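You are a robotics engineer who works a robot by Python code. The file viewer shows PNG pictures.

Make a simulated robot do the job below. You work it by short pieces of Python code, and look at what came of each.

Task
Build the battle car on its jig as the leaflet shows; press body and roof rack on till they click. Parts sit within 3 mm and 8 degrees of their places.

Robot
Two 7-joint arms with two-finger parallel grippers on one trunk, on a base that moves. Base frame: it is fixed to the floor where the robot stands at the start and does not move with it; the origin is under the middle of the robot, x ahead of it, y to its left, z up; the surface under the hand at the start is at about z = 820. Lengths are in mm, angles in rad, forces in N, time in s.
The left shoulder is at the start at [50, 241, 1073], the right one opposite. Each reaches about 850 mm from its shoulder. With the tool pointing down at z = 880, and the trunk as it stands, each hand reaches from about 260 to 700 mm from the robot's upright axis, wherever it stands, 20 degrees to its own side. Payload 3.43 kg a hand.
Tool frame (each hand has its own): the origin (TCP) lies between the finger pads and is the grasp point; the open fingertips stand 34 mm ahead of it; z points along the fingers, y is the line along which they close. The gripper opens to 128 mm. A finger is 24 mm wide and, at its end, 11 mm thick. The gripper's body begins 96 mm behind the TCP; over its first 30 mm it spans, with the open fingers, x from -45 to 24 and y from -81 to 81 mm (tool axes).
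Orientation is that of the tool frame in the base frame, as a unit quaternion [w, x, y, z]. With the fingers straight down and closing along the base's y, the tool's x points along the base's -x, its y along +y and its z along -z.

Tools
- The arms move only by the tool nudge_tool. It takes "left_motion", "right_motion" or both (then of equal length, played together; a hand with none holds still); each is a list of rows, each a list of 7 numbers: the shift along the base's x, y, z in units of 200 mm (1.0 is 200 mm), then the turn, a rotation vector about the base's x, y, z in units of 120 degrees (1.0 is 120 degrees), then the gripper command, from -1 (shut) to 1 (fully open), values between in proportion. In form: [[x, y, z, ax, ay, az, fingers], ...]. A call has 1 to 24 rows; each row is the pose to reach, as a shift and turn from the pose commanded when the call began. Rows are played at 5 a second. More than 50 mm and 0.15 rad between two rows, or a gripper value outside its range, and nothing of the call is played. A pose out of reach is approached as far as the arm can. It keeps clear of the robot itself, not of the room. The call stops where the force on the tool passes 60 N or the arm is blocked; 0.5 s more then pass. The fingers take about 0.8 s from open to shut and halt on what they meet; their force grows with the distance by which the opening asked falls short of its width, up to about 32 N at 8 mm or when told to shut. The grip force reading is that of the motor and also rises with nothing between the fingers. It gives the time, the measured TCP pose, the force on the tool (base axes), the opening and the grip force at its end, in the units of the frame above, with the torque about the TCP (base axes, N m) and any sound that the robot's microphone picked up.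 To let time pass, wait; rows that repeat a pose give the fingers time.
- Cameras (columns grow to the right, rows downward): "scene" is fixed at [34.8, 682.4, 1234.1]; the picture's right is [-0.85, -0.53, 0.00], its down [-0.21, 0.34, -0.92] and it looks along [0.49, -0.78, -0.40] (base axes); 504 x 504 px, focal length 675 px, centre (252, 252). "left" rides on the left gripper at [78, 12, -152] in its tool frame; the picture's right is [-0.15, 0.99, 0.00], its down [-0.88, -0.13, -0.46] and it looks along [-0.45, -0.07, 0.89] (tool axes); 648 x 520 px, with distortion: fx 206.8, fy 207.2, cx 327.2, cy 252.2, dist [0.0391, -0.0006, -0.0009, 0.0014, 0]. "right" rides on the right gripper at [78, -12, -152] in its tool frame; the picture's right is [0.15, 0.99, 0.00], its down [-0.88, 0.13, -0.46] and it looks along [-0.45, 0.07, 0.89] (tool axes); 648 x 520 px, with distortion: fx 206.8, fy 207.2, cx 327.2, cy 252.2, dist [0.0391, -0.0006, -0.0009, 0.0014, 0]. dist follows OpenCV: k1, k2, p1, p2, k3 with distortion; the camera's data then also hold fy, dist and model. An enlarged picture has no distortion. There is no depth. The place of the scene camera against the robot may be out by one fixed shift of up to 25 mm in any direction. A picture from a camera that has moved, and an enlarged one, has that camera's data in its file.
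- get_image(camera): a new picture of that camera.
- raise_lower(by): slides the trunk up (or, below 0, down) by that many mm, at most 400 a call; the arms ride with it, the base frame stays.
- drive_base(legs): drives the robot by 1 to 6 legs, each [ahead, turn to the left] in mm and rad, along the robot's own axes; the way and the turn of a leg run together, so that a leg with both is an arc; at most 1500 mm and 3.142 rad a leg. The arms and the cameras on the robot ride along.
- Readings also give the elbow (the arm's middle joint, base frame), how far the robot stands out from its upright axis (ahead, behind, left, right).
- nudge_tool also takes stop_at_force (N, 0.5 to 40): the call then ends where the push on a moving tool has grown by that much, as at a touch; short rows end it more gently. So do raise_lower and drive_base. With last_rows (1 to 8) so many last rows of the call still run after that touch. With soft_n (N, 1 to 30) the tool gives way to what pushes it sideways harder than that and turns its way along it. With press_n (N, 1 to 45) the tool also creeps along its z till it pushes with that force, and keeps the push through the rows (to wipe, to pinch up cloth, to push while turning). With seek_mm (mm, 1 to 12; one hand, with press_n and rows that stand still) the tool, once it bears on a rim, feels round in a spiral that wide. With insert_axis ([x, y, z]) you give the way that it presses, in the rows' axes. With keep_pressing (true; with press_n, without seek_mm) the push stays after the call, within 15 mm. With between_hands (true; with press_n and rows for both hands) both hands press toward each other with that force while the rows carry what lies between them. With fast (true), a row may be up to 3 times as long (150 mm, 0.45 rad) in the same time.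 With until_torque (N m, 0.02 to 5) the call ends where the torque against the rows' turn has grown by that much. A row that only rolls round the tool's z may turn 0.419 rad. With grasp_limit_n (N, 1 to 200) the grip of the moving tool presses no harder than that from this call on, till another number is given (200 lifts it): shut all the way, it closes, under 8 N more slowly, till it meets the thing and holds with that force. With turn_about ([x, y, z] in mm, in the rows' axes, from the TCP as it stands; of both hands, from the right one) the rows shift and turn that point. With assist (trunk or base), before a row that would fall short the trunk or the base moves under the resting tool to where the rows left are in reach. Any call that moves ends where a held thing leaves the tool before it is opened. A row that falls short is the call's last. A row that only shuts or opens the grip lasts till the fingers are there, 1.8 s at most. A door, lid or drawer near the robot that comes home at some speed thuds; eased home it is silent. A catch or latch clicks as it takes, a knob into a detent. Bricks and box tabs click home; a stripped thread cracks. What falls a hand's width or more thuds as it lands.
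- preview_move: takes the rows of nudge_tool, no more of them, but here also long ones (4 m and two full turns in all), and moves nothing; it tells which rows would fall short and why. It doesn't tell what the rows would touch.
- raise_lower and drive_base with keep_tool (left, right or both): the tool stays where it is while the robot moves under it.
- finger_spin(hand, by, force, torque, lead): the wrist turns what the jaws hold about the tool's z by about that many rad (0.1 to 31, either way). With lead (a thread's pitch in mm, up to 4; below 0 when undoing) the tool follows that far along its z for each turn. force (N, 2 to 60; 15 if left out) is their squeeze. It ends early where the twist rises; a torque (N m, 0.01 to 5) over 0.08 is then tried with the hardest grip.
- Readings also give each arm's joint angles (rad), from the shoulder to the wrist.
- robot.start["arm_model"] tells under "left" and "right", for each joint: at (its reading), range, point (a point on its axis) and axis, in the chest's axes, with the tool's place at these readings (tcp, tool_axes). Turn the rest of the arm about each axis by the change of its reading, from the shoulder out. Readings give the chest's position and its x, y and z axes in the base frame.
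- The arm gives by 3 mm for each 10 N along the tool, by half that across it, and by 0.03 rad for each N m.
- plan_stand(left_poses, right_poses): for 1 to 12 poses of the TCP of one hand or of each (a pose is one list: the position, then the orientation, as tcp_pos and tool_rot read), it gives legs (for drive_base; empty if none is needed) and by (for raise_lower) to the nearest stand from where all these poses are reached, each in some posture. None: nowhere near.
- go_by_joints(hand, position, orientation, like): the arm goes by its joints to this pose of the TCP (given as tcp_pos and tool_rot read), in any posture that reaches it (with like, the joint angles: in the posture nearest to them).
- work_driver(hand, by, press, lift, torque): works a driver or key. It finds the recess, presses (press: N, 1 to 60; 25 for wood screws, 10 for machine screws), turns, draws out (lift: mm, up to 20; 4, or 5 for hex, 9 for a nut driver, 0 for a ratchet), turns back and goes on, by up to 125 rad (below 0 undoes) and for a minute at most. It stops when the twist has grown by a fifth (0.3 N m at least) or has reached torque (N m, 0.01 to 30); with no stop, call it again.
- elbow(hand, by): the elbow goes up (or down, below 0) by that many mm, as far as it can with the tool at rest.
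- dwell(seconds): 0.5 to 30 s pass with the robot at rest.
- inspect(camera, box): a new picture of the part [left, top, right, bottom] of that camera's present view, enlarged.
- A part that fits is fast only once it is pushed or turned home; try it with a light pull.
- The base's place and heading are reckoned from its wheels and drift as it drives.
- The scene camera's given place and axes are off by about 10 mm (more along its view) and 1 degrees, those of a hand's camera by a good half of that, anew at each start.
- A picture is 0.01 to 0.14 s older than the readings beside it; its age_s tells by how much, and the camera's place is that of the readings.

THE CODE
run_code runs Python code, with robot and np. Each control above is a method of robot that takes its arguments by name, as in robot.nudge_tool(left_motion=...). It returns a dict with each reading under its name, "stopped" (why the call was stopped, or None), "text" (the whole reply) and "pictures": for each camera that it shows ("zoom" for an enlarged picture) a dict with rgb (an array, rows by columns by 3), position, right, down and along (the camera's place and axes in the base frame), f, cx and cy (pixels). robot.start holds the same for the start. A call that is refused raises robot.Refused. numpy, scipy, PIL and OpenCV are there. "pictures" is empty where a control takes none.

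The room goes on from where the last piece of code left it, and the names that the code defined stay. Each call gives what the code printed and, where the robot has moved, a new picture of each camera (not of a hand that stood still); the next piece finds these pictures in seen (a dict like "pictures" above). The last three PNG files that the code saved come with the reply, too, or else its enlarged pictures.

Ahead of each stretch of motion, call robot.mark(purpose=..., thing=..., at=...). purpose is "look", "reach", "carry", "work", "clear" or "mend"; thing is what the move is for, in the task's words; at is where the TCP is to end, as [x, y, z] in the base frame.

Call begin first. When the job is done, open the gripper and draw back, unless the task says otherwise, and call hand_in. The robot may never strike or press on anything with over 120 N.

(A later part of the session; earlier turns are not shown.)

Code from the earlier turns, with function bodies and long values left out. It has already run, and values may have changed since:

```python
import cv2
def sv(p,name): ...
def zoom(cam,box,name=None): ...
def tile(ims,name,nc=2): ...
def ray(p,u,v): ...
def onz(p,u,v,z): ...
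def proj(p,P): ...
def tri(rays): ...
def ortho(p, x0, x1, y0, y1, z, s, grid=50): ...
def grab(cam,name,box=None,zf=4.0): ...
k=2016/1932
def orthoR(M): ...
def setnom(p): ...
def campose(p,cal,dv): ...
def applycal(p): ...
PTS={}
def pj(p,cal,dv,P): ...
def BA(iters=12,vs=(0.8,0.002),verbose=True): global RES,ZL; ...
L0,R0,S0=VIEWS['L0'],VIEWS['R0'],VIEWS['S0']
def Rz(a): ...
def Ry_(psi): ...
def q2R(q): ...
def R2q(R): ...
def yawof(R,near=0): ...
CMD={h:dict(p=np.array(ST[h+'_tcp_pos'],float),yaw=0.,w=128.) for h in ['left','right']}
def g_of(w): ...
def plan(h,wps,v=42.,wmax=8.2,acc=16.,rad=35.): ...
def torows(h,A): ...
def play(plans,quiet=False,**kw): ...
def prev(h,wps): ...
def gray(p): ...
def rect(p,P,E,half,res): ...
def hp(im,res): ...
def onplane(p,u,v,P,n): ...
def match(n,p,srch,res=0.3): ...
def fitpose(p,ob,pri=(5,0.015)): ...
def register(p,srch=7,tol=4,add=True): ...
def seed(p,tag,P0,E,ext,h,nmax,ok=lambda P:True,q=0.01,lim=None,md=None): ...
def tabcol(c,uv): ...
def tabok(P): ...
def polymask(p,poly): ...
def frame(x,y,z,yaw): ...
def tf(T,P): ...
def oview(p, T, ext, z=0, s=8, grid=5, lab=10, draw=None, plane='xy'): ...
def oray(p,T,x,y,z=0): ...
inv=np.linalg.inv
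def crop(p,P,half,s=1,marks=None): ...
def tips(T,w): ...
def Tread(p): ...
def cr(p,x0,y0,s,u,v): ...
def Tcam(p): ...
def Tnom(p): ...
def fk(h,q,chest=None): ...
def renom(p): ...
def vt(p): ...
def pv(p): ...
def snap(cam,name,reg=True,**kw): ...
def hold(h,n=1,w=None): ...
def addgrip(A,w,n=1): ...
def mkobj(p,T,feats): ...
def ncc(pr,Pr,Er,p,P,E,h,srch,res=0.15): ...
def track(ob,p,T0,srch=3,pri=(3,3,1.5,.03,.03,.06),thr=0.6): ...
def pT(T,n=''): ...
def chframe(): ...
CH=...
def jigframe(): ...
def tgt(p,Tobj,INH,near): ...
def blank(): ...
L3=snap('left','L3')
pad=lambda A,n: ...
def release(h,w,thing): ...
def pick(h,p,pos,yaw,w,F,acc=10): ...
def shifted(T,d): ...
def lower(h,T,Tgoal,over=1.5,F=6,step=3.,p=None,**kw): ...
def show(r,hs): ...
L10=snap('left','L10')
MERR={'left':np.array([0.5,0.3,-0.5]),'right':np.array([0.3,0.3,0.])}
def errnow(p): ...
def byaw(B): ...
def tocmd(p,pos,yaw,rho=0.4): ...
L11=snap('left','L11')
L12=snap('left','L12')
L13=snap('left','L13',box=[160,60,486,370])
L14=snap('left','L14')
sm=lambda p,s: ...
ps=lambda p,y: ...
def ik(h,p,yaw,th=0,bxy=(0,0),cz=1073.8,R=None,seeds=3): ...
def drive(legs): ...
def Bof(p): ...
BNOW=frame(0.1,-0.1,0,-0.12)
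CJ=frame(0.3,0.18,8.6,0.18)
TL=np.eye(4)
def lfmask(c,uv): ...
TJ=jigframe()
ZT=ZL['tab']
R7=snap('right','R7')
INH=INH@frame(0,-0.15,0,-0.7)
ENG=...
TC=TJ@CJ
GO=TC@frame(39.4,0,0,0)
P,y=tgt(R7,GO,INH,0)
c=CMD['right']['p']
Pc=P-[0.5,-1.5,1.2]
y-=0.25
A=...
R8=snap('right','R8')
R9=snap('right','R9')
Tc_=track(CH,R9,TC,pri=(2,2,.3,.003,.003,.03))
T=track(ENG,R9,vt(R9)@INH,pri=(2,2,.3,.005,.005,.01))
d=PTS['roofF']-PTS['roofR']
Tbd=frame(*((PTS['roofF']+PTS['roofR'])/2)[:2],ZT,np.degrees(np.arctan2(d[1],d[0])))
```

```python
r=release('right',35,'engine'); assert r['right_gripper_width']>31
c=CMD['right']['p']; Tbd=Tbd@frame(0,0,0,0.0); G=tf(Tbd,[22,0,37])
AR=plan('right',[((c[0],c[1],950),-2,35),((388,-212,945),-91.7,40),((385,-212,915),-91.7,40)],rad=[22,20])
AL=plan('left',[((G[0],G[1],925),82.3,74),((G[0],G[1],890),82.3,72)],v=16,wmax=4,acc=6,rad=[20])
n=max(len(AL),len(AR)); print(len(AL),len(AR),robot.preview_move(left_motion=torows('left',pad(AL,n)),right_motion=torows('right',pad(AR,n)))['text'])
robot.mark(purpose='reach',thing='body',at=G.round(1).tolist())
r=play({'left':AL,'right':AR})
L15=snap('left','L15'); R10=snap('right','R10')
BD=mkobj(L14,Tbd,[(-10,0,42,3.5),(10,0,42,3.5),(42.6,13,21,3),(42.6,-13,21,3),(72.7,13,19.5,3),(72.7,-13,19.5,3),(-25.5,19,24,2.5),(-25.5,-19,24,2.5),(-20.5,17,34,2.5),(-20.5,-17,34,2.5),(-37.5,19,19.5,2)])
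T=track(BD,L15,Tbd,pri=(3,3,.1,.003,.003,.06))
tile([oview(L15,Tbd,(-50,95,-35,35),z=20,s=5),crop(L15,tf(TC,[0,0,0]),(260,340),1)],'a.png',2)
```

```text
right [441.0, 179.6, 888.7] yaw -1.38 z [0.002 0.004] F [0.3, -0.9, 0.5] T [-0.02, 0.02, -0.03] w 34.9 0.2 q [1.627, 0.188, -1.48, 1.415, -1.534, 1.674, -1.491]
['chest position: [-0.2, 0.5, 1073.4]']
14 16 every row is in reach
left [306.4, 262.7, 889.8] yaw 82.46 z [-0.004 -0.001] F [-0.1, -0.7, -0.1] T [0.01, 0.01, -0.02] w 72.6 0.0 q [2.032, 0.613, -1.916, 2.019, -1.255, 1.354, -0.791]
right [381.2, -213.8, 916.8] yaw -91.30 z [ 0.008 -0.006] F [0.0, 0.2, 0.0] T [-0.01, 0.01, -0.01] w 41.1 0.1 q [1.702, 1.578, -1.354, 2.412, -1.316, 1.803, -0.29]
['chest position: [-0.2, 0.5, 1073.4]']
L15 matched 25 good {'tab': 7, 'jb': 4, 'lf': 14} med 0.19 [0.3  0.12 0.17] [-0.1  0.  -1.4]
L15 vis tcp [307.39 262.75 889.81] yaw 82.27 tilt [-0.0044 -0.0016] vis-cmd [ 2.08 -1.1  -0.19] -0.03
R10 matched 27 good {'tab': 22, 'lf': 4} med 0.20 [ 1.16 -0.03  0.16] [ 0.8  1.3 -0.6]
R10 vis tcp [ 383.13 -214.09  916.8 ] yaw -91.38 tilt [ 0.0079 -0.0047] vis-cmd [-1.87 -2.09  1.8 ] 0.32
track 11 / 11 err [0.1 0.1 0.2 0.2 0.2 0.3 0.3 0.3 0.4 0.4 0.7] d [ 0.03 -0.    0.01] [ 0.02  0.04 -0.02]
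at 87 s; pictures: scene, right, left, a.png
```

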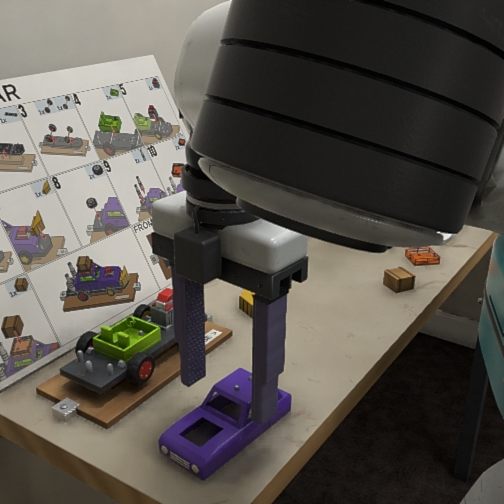

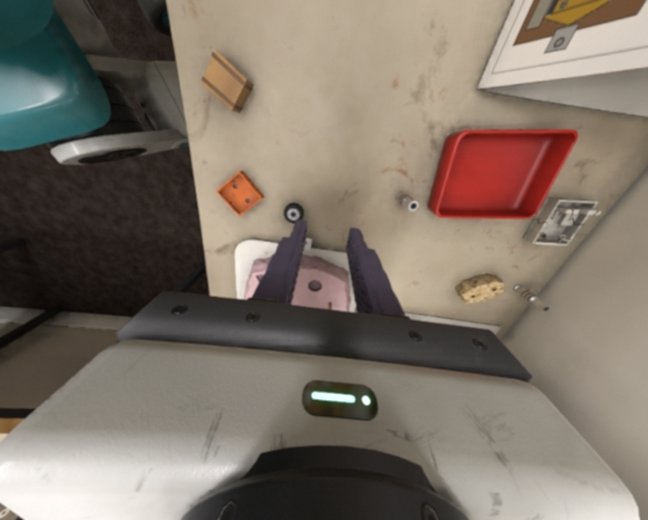

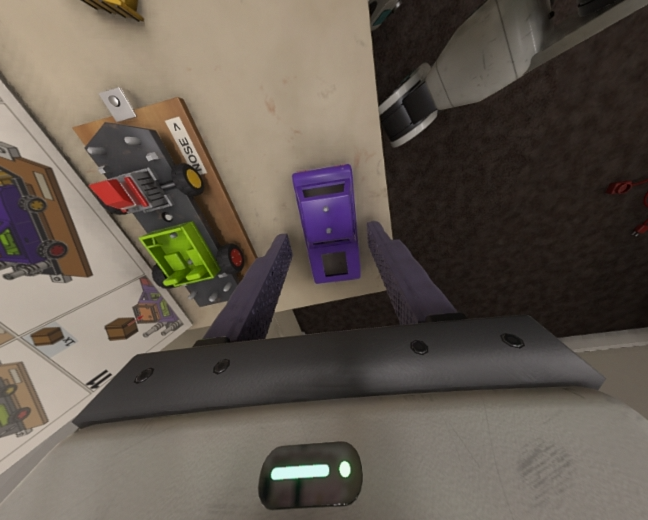

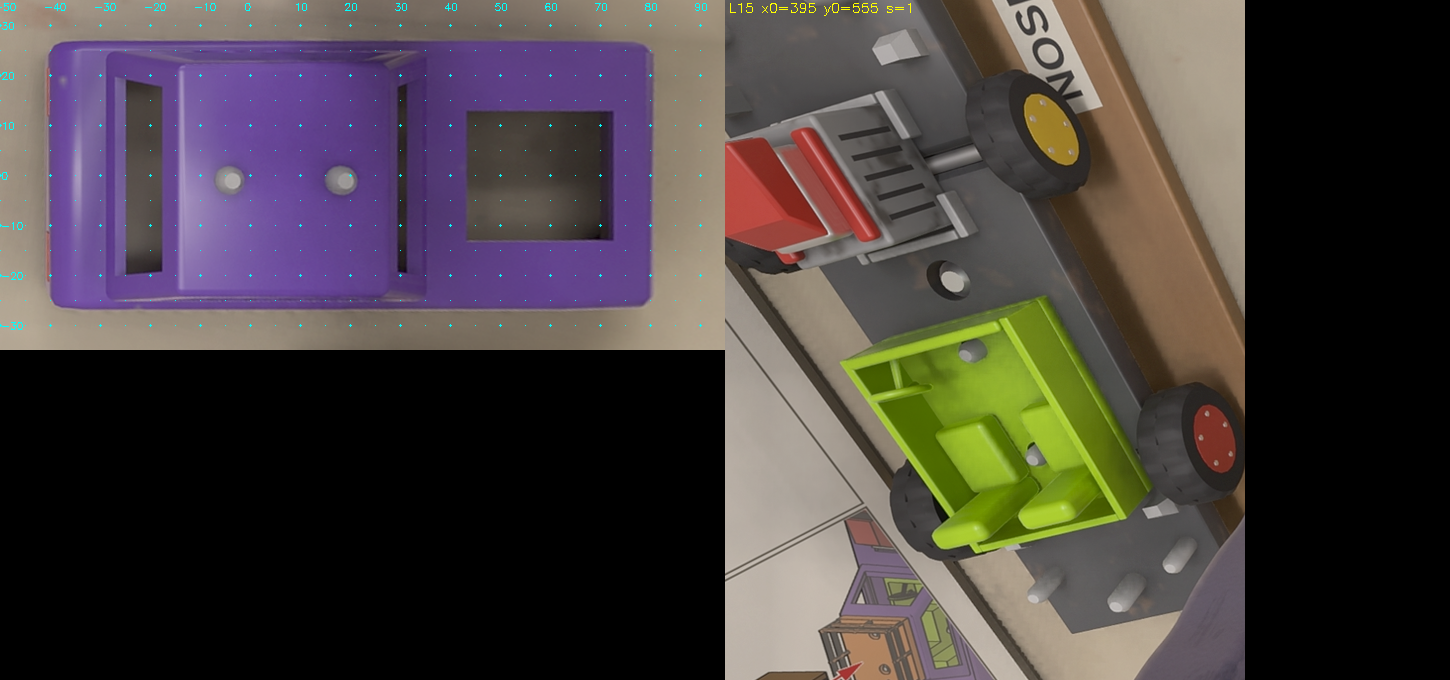

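```python
MERR['left']=np.array([1.0,-0.2,-0.4])
r=pick('left',L15,tf(Tbd,[22,0.1,37.5]),82.3,66,30)
L16=snap('left','L16'); T=track(BD,L16,Tbd,pri=(3,3,.3,.005,.005,.06)); INH=inv(vt(L16))@T; pT(INH,'in hand')
GO=TC@frame(-17.8,-0.1,0,0); P,y=tgt(L16,GO,INH,268); print(P,y)
c=CMD['left']['p']; Pc=tf(inv(BNOW),P)-MERR['left']
A=plan('left',[((c[0]+3,c[1],900),90,0),((375,240,940),175,0),((Pc[0],Pc[1],942),y-3,0),(Pc+[0,0,41],y,0)],rad=[20,30,8],wmax=8.55,acc=40)
print(len(A),A.round(0)[::3],robot.preview_move(left_motion=torows('left',A[:24]))['text']); blank()
```

```text
pick [303.4 264.9 857.4] 82.33
left [303.4, 265.0, 856.5] yaw 82.46 z [-0.006 -0.002] F [0.5, -0.1, -0.3] T [-0.02, -0.02, -0.02] w 53.2 32.2 q [1.97, 0.616, -1.957, 2.042, -1.333, 1.302, -0.766]
['chest position: [-0.2, 0.5, 1073.4]']
L16 matched 14 good {'tab': 5, 'jb': 4, 'lf': 5} med 0.21 [ 0.05 -0.17 -0.06] [ 0.8  0.1 -0.7]
L16 vis tcp [304.75 264.59 856.85] yaw 82.30 tilt [-0.005  -0.0017] vis-cmd [ 1.36 -0.27 -0.57] -0.03
track 11 / 11 err [0.1 0.3 0.3 0.4 0.5 0.6 0.6 0.7 0.9 1.4 1.6] d [0.01 0.66 0.15] [-0.06 -0.06 -0.02]
in hand [22.56 -0.17 37.15] yaw 180.00 tilt [0.0034 0.0057]
[443.58451283 213.75919499 886.54431902] 268.317881513504
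23 [[305. 265. 879.  86.   0.]
 [324. 259. 910. 112.   0.]
 [344. 251. 922. 137.   0.]
 [365. 244. 933. 162.   0.]
 [384. 237. 939. 188.   0.]
 [403. 229. 941. 213.   0.]
 [422. 222. 941. 239.   0.]
 [441. 215. 940. 264.   0.]] every row is in reach
at 89 s; pictures: scene, left, z.png
```

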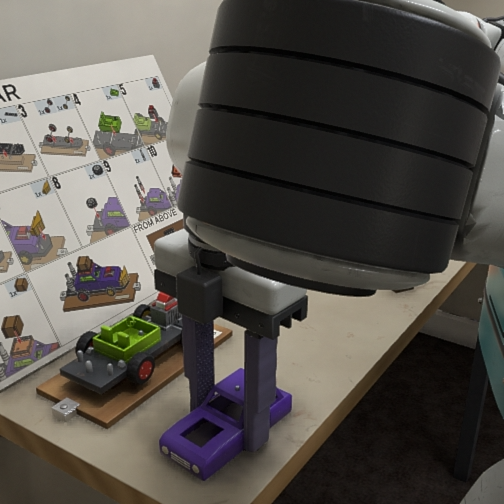

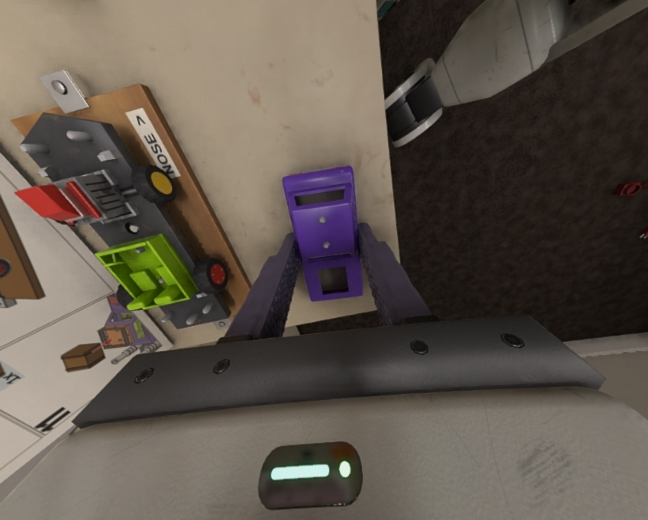

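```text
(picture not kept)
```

```python
A=plan('left',[((c[0]+3,c[1],902),90,0),((375,240,942),175,0),((Pc[0],Pc[1],942),y-3,0),(Pc+[0,0,40],y,0)],rad=[20,30,8],wmax=8.55,acc=24); print(len(A))
robot.mark(purpose='carry',thing='body',at=P.round(1).tolist())
r=play({'left':A})
L17=snap('left','L17')
Tc_=track(CH,L17,TC,pri=(1,1,.2,.002,.002,.01)); pT(inv(TJ)@Tc_,'chassis in jig'); T=track(BD,L17,vt(L17)@INH,pri=(2,2,.3,.01,.01,.01)); pT(inv(Tc_)@T,'body in car')
tile([oview(L17,Tc_,(-95,95,-45,45),z=0,s=5)],'a.png',1)
```

```text
24
left [442.4, 210.9, 926.0] yaw 268.22 z [0.003 0.003] F [-1.2, 0.4, -0.2] T [0.0, -0.03, -0.03] w 53.2 32.1 q [2.208, 0.075, -2.229, 1.37, -0.78, 1.234, 2.08]
['chest position: [-0.1, 0.5, 1073.3]']
L17 matched 33 good {'tab': 7, 'lf': 23} med 0.17 [0.8  0.3  0.16] [-0.2  0.   0. ]
L17 vis tcp [443.47 210.65 926.17] yaw 268.10 tilt [0.0013 0.0011] vis-cmd [ 1.43 -4.34 -0.78] -0.21
track 6 / 20 err [0.2 0.6 0.6 1.  2.5 2.7] d [-0.28 -0.11  0.24] [ 0.04 -0.04  0.2 ]
chassis in jig [0.02 0.06 8.84] yaw 0.38 tilt [-0.0006 -0.0008]
track 7 / 11 err [0.1 0.5 0.6 0.6 0.7 0.9 5.1] d [-0.16  0.19  0.13] [0.93 0.14 0.02]
body in car [-14.59   0.4   39.54] yaw -0.39 tilt [ 0.0008 -0.0111]
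at 94 s; pictures: scene, left, a.png
```

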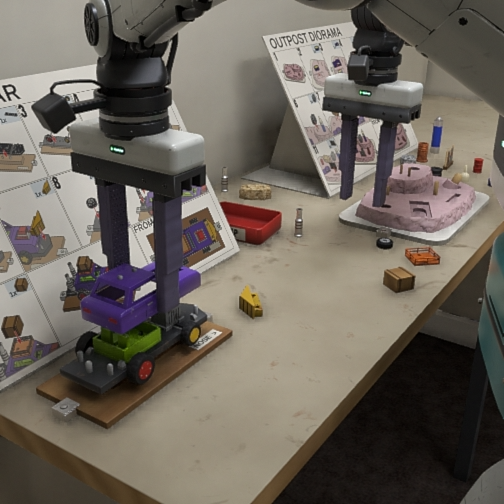

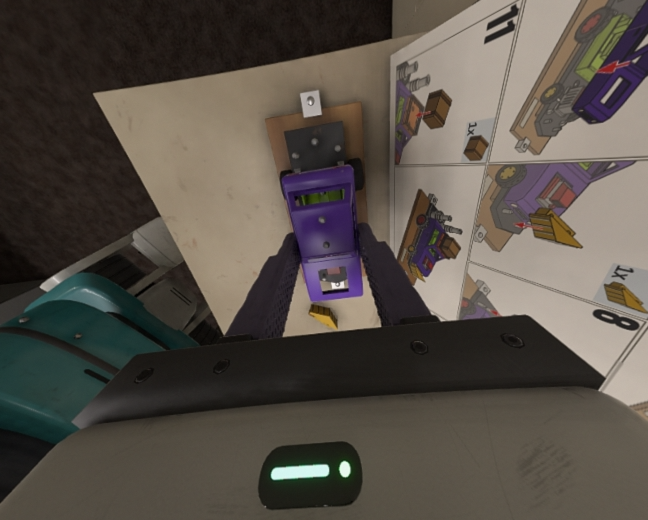

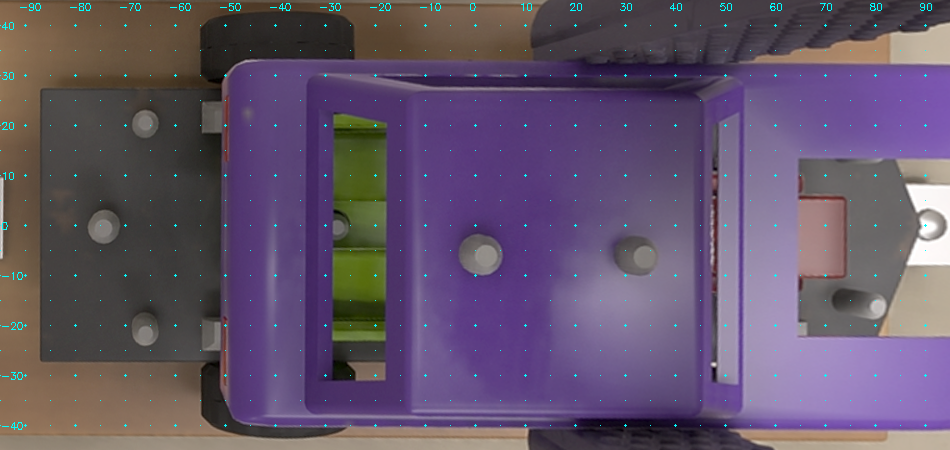

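```python
BD2=mkobj(L16,vt(L16)@INH,[(-10,0,42,3.2),(10,0,42,3.2),(-37.5,19,19.5,2),(-28.3,23,21,2.5),(-28.3,-23,21,2.5),(-25.5,19,24,2.5),(-25.5,-19,24,2.5),(-39.7,13,14,3),(-39.7,-13,14,3),(35,23,21,2.5),(35,-23,21,2.5)])
T=track(BD2,L17,vt(L17)@INH,pri=(2,2,.3,.004,.01,.01)); CJ=frame(0.15,0.05,8.7,0.35); TC=TJ@CJ; GO=TC@frame(-17.8,-0.1,0,0); pT(inv(TC)@T,'body in car')
def approach(h,p,T,Tgoal,gain=1.0,n=None):
    c=CMD[h]; d=Tgoal[:3,3]-T[:3,3]; M=Tgoal[:3,:3]@T[:3,:3].T; dy=byaw(M); arm=T[:3,3]-vt(p)[:3,3]; d=d-(Rz(dy)@arm-arm); d[:2]*=gain
    print('approach',d.round(2),round(dy,2)); assert np.linalg.norm(d[:2])<7 and abs(dy)<8
    n=n or max(2,int(np.ceil(np.sqrt(abs(d[2]))))); t=np.arange(1,n+1)/n; sz=(1-np.cos(np.pi*t))/2; sl=np.minimum(1,t*2.5)
    return play({h:np.array([[*(c['p']+d*[a,a,b]),c['yaw']+dy*a,c['w']] for a,b in zip(sl,sz)])})
r=approach('left',L17,T,GO@frame(0,0,15,0),gain=0.8)
L18=snap('left','L18')
Tc_=track(CH,L18,TC,pri=(1,1,.2,.002,.002,.01)); pT(inv(TJ)@Tc_,'chassis in jig'); T=track(BD2,L18,vt(L18)@INH,pri=(2,2,.3,.004,.01,.01)); pT(inv(Tc_)@T,'body in car')
tile([oview(L18,Tc_,(-95,95,-45,45),z=6,s=5),zoom('scene',[50,260,220,410])['rgb']],'a.png',2)
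```

```text
track 6 / 11 err [0.3 0.6 0.7 1.5 1.8 3.3] d [-0.47 -0.23 -0.12] [ 0.11  0.83 -0.23]
body in car [-15.05  -0.05  39.43] yaw -0.62 tilt [0.0124 0.0025]
approach [  0.22   2.2  -24.43] 0.62
left [441.3, 216.3, 904.0] yaw 268.87 z [ 0.003 -0.   ] F [-0.8, -0.3, -1.1] T [-0.02, -0.01, -0.01] w 53.2 32.2 q [2.176, 0.077, -2.253, 1.395, -0.805, 1.182, 2.098]
['chest position: [-0.1, 0.6, 1073.3]']
L18 matched 29 good {'tab': 8, 'lf': 20} med 0.21 [ 1.24 -0.52 -0.55] [ 0.9  1.1 -2.4]
L18 vis tcp [443.02 214.54 902.65] yaw 268.68 tilt [0.0017 0.0003] vis-cmd [ 0.77 -2.65  0.14] -0.26
track 5 / 20 err [0.4 0.9 3.  3.2 3.9] d [-0.2   0.39 -0.01] [ 0.03 -0.04  0.21]
chassis in jig [-0.05  0.44  8.69] yaw 0.56 tilt [-0.0007 -0.0006]
track 5 / 11 err [0.6 0.7 1.3 1.9 2.3] d [-0.25  0.18 -0.17] [0.29 0.67 0.23]
body in car [-18.47  -0.71  15.86] yaw 0.22 tilt [ 0.0092 -0.0004]
at 96 s; pictures: scene, left, a.png
```

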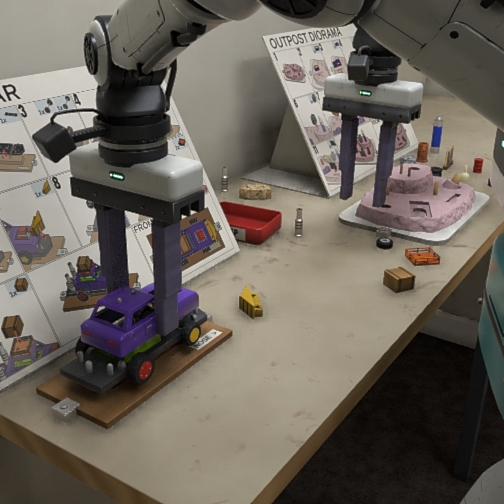

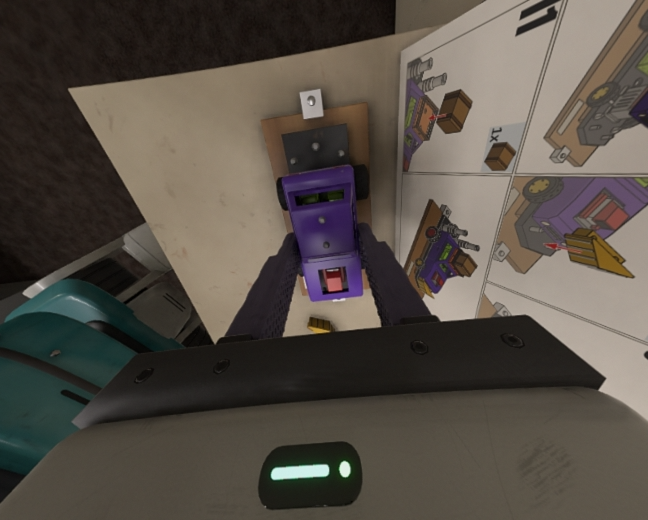

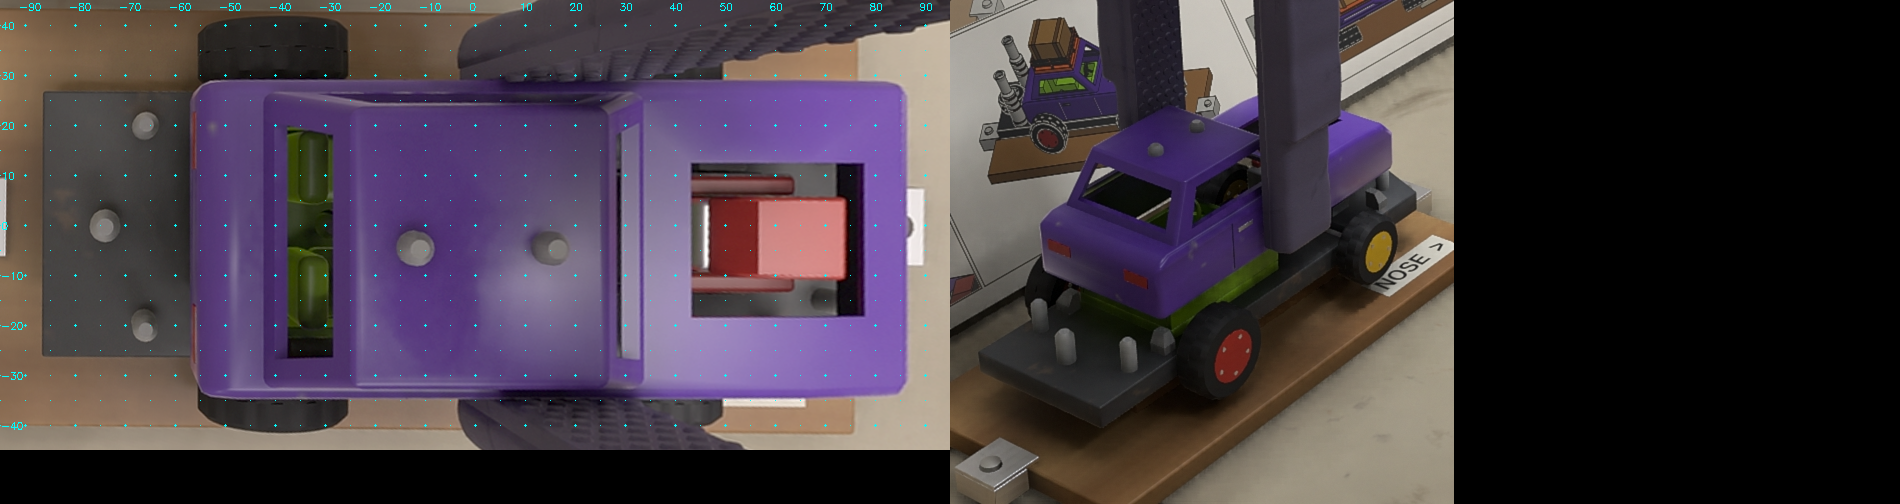

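```python
T=vt(L18)@INH@frame(-0.15,0.05,0,0); pT(inv(TC)@T,'body in car')
r=lower('left',T,GO,F=8,over=1.5,step=2.0,p=L18)
L19=snap('left','L19'); T=vt(L19)@INH; pT(inv(TC)@T,'body in car')
T=track(BD2,L19,vt(L19)@INH,pri=(2,2,.5,.004,.01,.01)); pT(inv(TC)@T,'body in car')
tile([zoom('scene',[60,300,160,400])['rgb'],zoom('scene',[130,280,220,370])['rgb']],'a.png',2)
```

```text
body in car [-18.57  -0.53  16.02] yaw 0.19 tilt [-0.0031  0.004 ]
lower [  0.34  -0.78 -16.02] dyaw -0.19
left [443.1, 214.7, 886.8] yaw 268.87 z [0.004 0.001] F [-1.8, 0.3, 3.8] T [0.13, 0.0, -0.06] w 53.2 31.6 q [2.121, 0.094, -2.217, 1.403, -0.881, 1.18, 2.14]
['chest position: [-0.5, 0.5, 1073.6]', 'heard: snap']
aim [442.6 216.4 885.  268.7   0. ]
L19 matched 28 good {'tab': 8, 'lf': 20} med 0.27 [ 0.45 -0.49 -0.03] [ 0.7  1.1 -1.9]
L19 vis tcp [443.59 213.67 887.11] yaw 268.70 tilt [0.0035 0.0019] vis-cmd [ 1.   -2.74  2.1 ] -0.05
body in car [-17.63   0.07   0.51] yaw 0.21 tilt [-0.0014  0.0023]
track 4 / 11 err [0.4 0.5 0.5 1.1] d [-0.49 -0.32 -0.07] [ 0.12  0.83 -0.38]
body in car [-18.12  -0.26   0.43] yaw -0.17 tilt [0.013  0.0001]
at 98 s; pictures: scene, left, a.png
```

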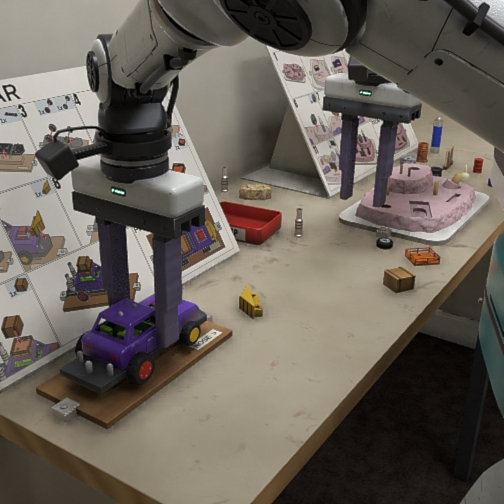

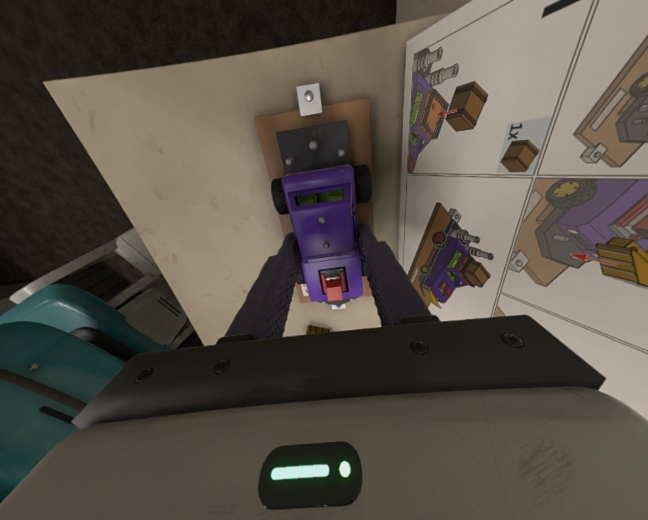

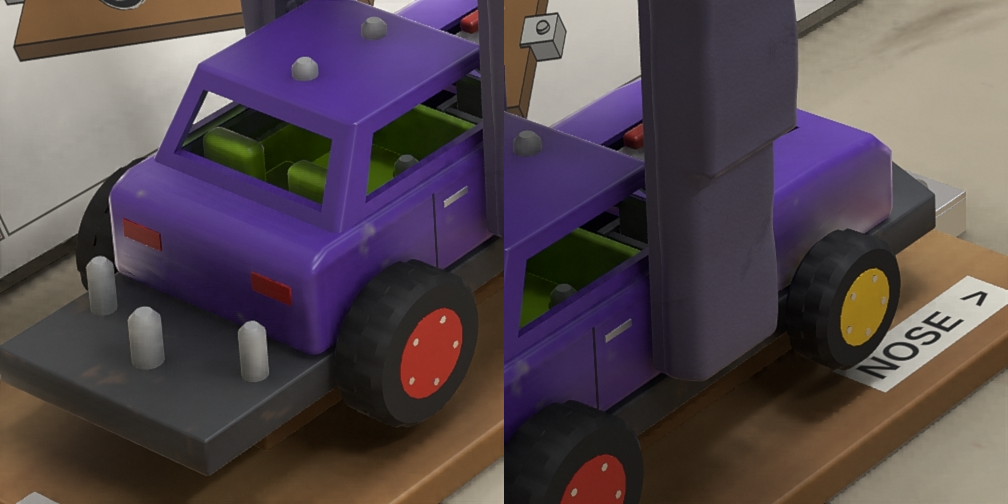

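```python
def vmove(h,dz,n,**kw):
    c=CMD[h]; A=np.array([[c['p'][0],c['p'][1],c['p'][2]+dz*(i+1)/n,c['yaw'],c['w']] for i in range(n)])
    r=play({h:A},**kw); CMD[h]['p'][:2]=A[-1,:2]; CMD[h]['yaw']=A[-1,3]; return r
robot.mark(purpose='work',thing='body',at=[443,214,886])
r=vmove('left',-5,4,stop_at_force=18)
print(CMD['left'])
za=zoom('scene',[55,320,145,410])['rgb']
tile([za,zoom('scene',[130,280,220,370])['rgb']],'a.png',2)
```

```text
left [443.0, 214.7, 886.8] yaw 269.03 z [0.006 0.006] F [-3.5, 1.5, 15.5] T [0.04, 0.12, -0.04] w 53.2 32.5 q [2.119, 0.093, -2.217, 1.4, -0.881, 1.18, 2.14]
['chest position: [0.0, -0.9, 1073.8]']
{'p': array([442.58837691, 216.40260159, 880.00181343]), 'yaw': np.float64(268.74570407415627), 'w': np.float64(0.0)}
at 99 s; pictures: scene, a.png
```

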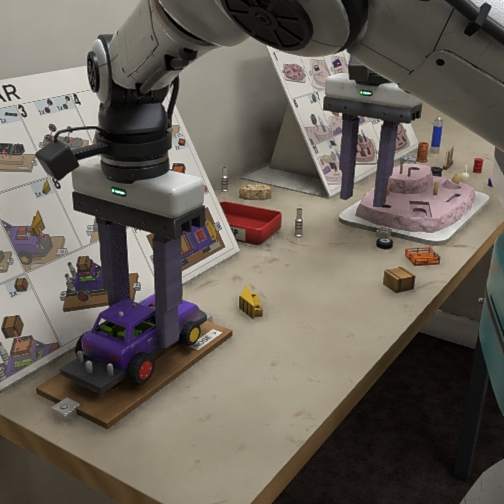

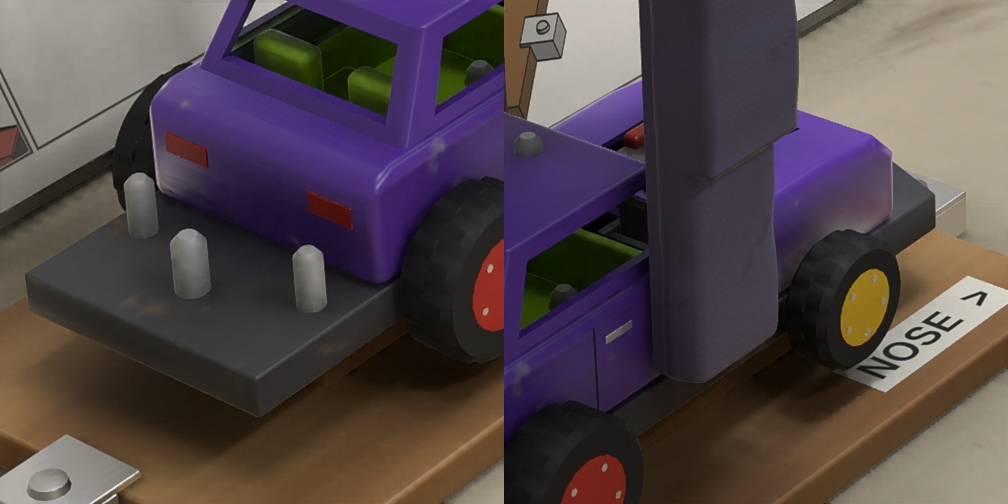

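```python
r=vmove('left',8.5,4)
zb=zoom('scene',[55,320,145,410])['rgb']
def shift_of(a,b,box):
    ga,gb=[cv2.GaussianBlur(cv2.cvtColor(i,cv2.COLOR_RGB2GRAY).astype(np.float32),(0,0),1) for i in(a,b)]; x0,y0,x1,y1=box; m=20
    C=cv2.matchTemplate(gb[y0-m:y1+m,x0-m:x1+m],ga[y0:y1,x0:x1],cv2.TM_CCOEFF_NORMED); j,i=np.unravel_index(C.argmax(),C.shape); return i-m,j-m,C.max()
print('body',shift_of(za,zb,(300,180,360,235)),'pin',shift_of(za,zb,(165,225,215,300)),'jig',shift_of(za,zb,(25,440,130,484)))
tile([za,zb],'a.png',2)
```

```text
left [442.9, 214.9, 886.9] yaw 269.03 z [0.001 0.001] F [0.2, 0.7, -2.1] T [-0.04, 0.02, 0.03] w 53.2 31.5 q [2.121, 0.094, -2.215, 1.403, -0.88, 1.182, 2.138]
['chest position: [0.2, 0.9, 1072.8]']
body (np.int64(0), np.int64(0), np.float32(0.9952031)) pin (np.int64(0), np.int64(0), np.float32(0.9987311)) jig (np.int64(0), np.int64(0), np.float32(0.99986607))
at 100 s; pictures: scene, a.png
```

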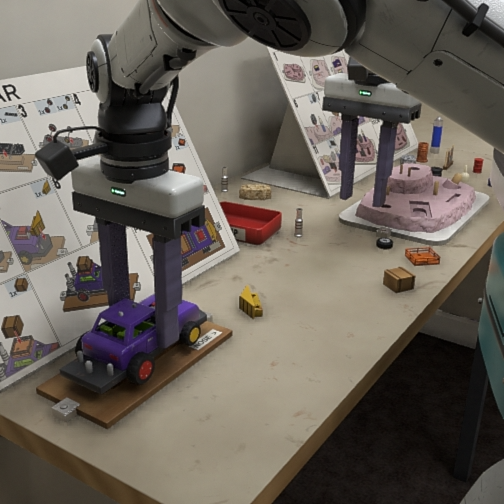

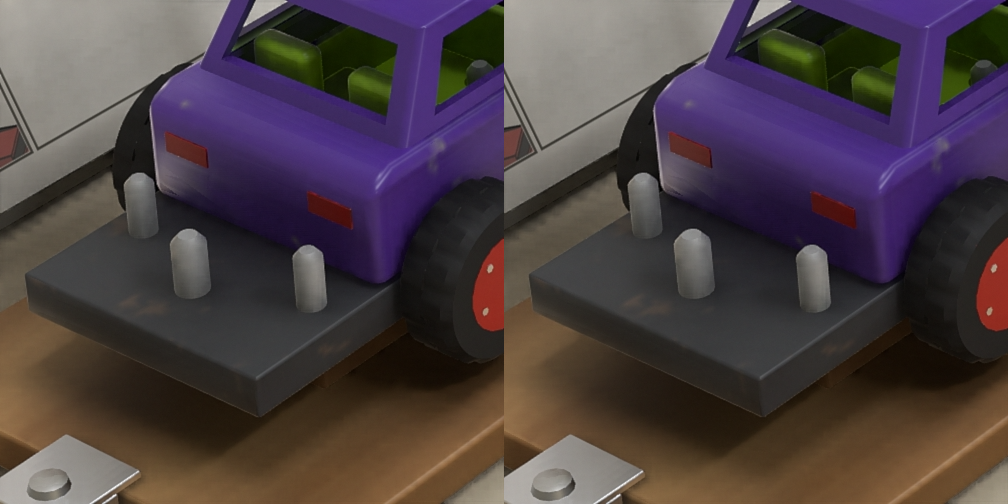

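```python
h1=tri([ray(L0,1133,568),ray(R0,1781,839),ray(S0,988*k,1177*k)]);h2=tri([ray(L0,1093,621),ray(R0,1724,868),ray(S0,973*k,1132*k)]);print(h1,h2)
d=h2[0]-h1[0]; Trm=frame(*((h1[0]+h2[0])/2)[:2],ZT,np.degrees(np.arctan2(d[1],d[0]))+90); pT(Trm); zh=h1[0][2]-ZT
tile([oview(p,Trm,(-18,26,-30,30),z=z,s=7) for z in (8,18) for p in (L10,L11,L12,L0,R8)],'a.png',5)
tile([crop(S0,tf(Trm,[3,0,8]),(80,90),3),crop(L13,tf(Trm,[3,0,8]),(160,180),1.5),crop(L11,tf(Trm,[3,0,8]),(160,180),1.5)],'b.png',3)
```

```text
(array([395.06633464,  64.31590509, 829.63850266]), [0.3816172321738558, 0.14072610610971933, 0.5041463785214799]) (array([414.35688125,  41.51515358, 829.85497943]), [0.26100713161464245, 0.41778601610777116, 0.3829029018065709])
 [404.71  52.92 819.61] yaw 40.23 tilt [0. 0.]
at 100 s; pictures: a.png, b.png
```

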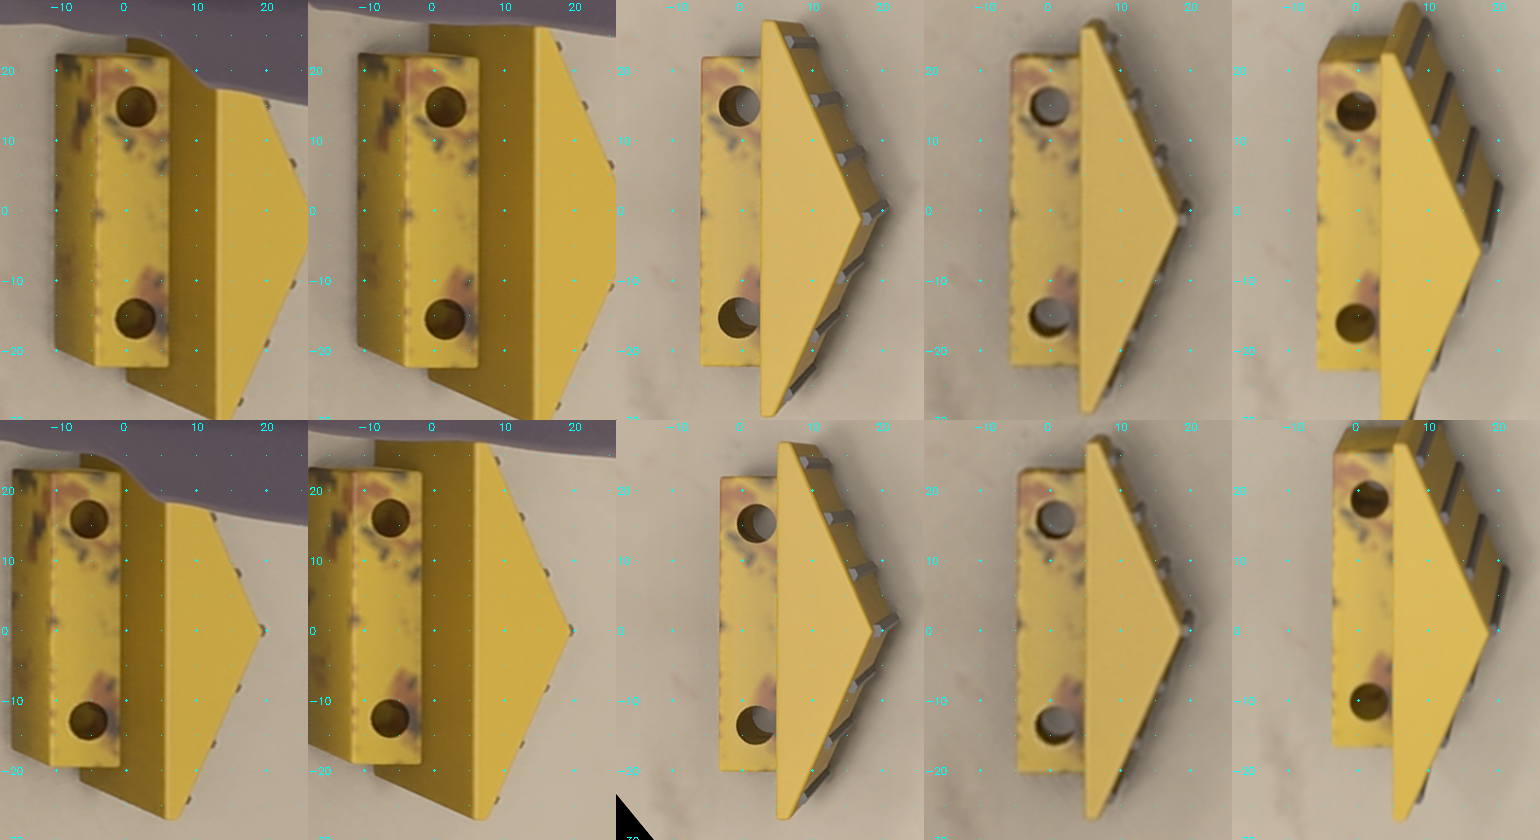

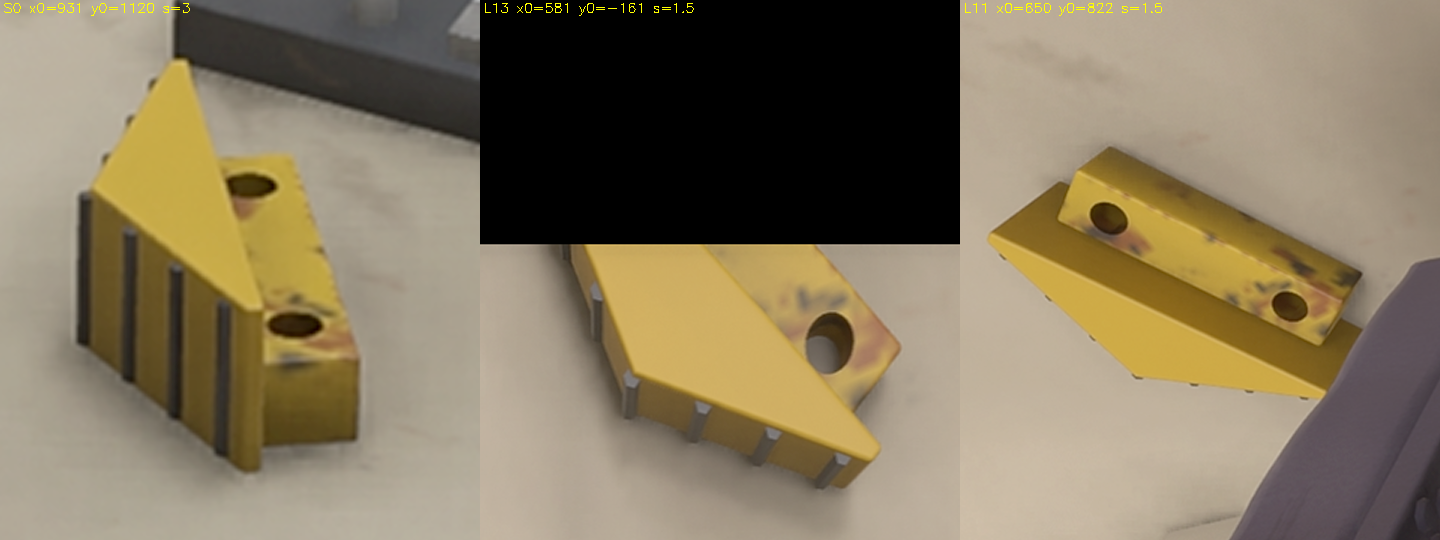

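```python
r=release('left',68,'body'); assert r['left_gripper_width']>62
c=CMD['left']['p']; Trm=Trm@frame(0,-0.15,0,0); G=tf(Trm,[6.5,0,37])
A=plan('left',[((c[0],c[1],945),268,68),((G[0],G[1],935),222,72),((G[0]-1,G[1]+1.5,885),220.2,72)],rad=[20,25]); print(len(A),robot.preview_move(left_motion=torows('left',A))['text'])
robot.mark(purpose='reach',thing='ram',at=G.round(1).tolist())
r=play({'left':A})
L20=snap('left','L20')
tile([oview(L20,Trm,(-18,26,-30,30),z=z,s=7) for z in (10,18)]+[zoom('scene',[50,270,230,420])['rgb']],'a.png',3)
```

```text
left [443.1, 213.6, 888.0] yaw 269.03 z [0.001 0.001] F [-0.6, -0.1, -0.4] T [-0.02, 0.02, -0.01] w 68.0 0.1 q [2.121, 0.093, -2.211, 1.396, -0.878, 1.187, 2.138]
['chest position: [-0.0, 1.0, 1073.0]']
11 every row is in reach
left [408.6, 55.4, 883.9] yaw 220.50 z [ 0.004 -0.   ] F [1.2, -0.2, -0.1] T [-0.01, 0.03, 0.04] w 71.1 0.2 q [2.068, -0.168, -1.983, 1.398, -0.965, 1.223, 1.663]
['chest position: [-0.0, 0.9, 1073.0]']
L20 matched 40 good {'tab': 19, 'jb': 2, 'lf': 19} med 0.27 [-0.25 -0.62  0.21] [ 0.4 -0.6 -2.4]
L20 vis tcp [408.29  55.19 883.89] yaw 220.22 tilt [ 0.002  -0.0012] vis-cmd [-0.48 -3.31 -1.11] 0.02
at 103 s; pictures: scene, left, a.png
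```

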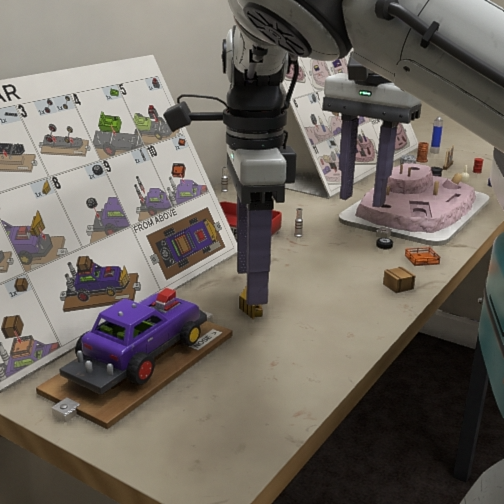

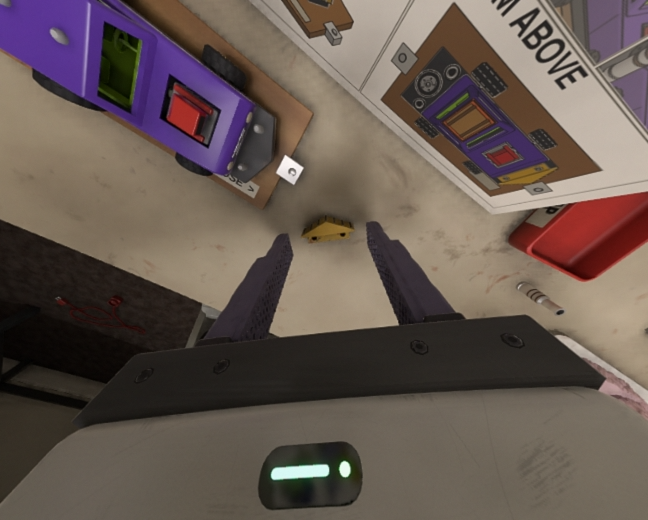

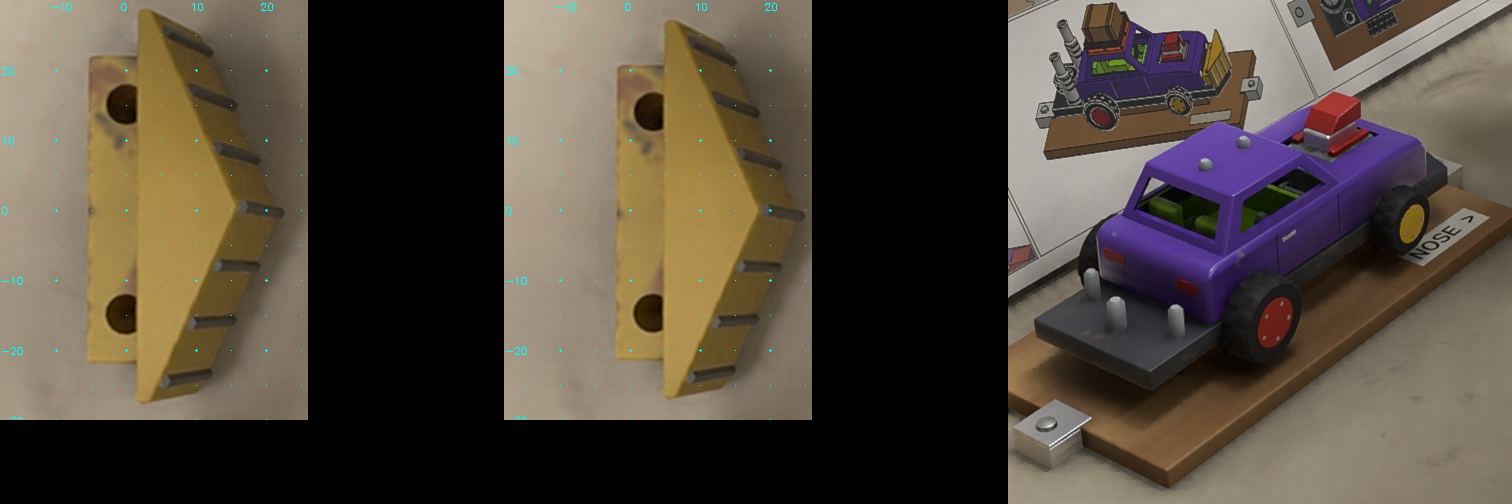

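```python
Trm=Trm@frame(0,0.2,0,0); MERR['left']=np.array([0.5,-2.0,-0.4])
RM=mkobj(L20,Trm,[(-1.5,15,10,3),(-1.5,-15,10,3),(18.5,0,18,2.5),(15.5,8,17,2.5),(15.5,-8,17,2.5),(12,16,17,2.5),(12,-16,17,2.5),(8.3,23,17.5,2.3),(8.3,-23,17.5,2.3)])
r=pick('left',L20,tf(Trm,[7,0,37]),220.2,66,16)
L21=snap('left','L21'); T=track(RM,L21,Trm,pri=(3,3,.2,.01,.01,.06)); INH=inv(vt(L21))@T; pT(INH,'in hand')
tile([np.hstack([oview(L21,T,(-18,26,-30,30),z=z,s=7) for z in (10,18)]),oview(L20,TL,(260,410,8,85),s=7,grid=0)],'a.png',1)
```

```text
pick [409.8  60.6 857.3] 220.18
left [408.9, 59.2, 857.6] yaw 220.50 z [ 0.004 -0.   ] F [0.3, 1.0, -0.6] T [0.01, -0.01, -0.01] w 53.2 14.5 q [2.028, -0.176, -2.019, 1.41, -0.997, 1.176, 1.674]
['chest position: [-0.0, 0.9, 1073.0]']
L21 matched 36 good {'tab': 20, 'jb': 1, 'lf': 15} med 0.39 [ 0.59 -1.   -0.1 ] [-1.4  1.9 -1.1]
L21 vis tcp [408.77  57.63 857.77] yaw 220.20 tilt [ 0.0011 -0.0008] vis-cmd [-1.01 -2.94  0.48] 0.02
track 9 / 9 err [0.1 0.3 0.3 0.3 0.3 0.4 0.5 0.6 0.9] d [-0.27  1.04  0.15] [-0.2   0.41 -0.11]
in hand [-6.42 -0.15 38.01] yaw 0.09 tilt [ 0.0074 -0.0021]
at 105 s; pictures: scene, left, a.png
```

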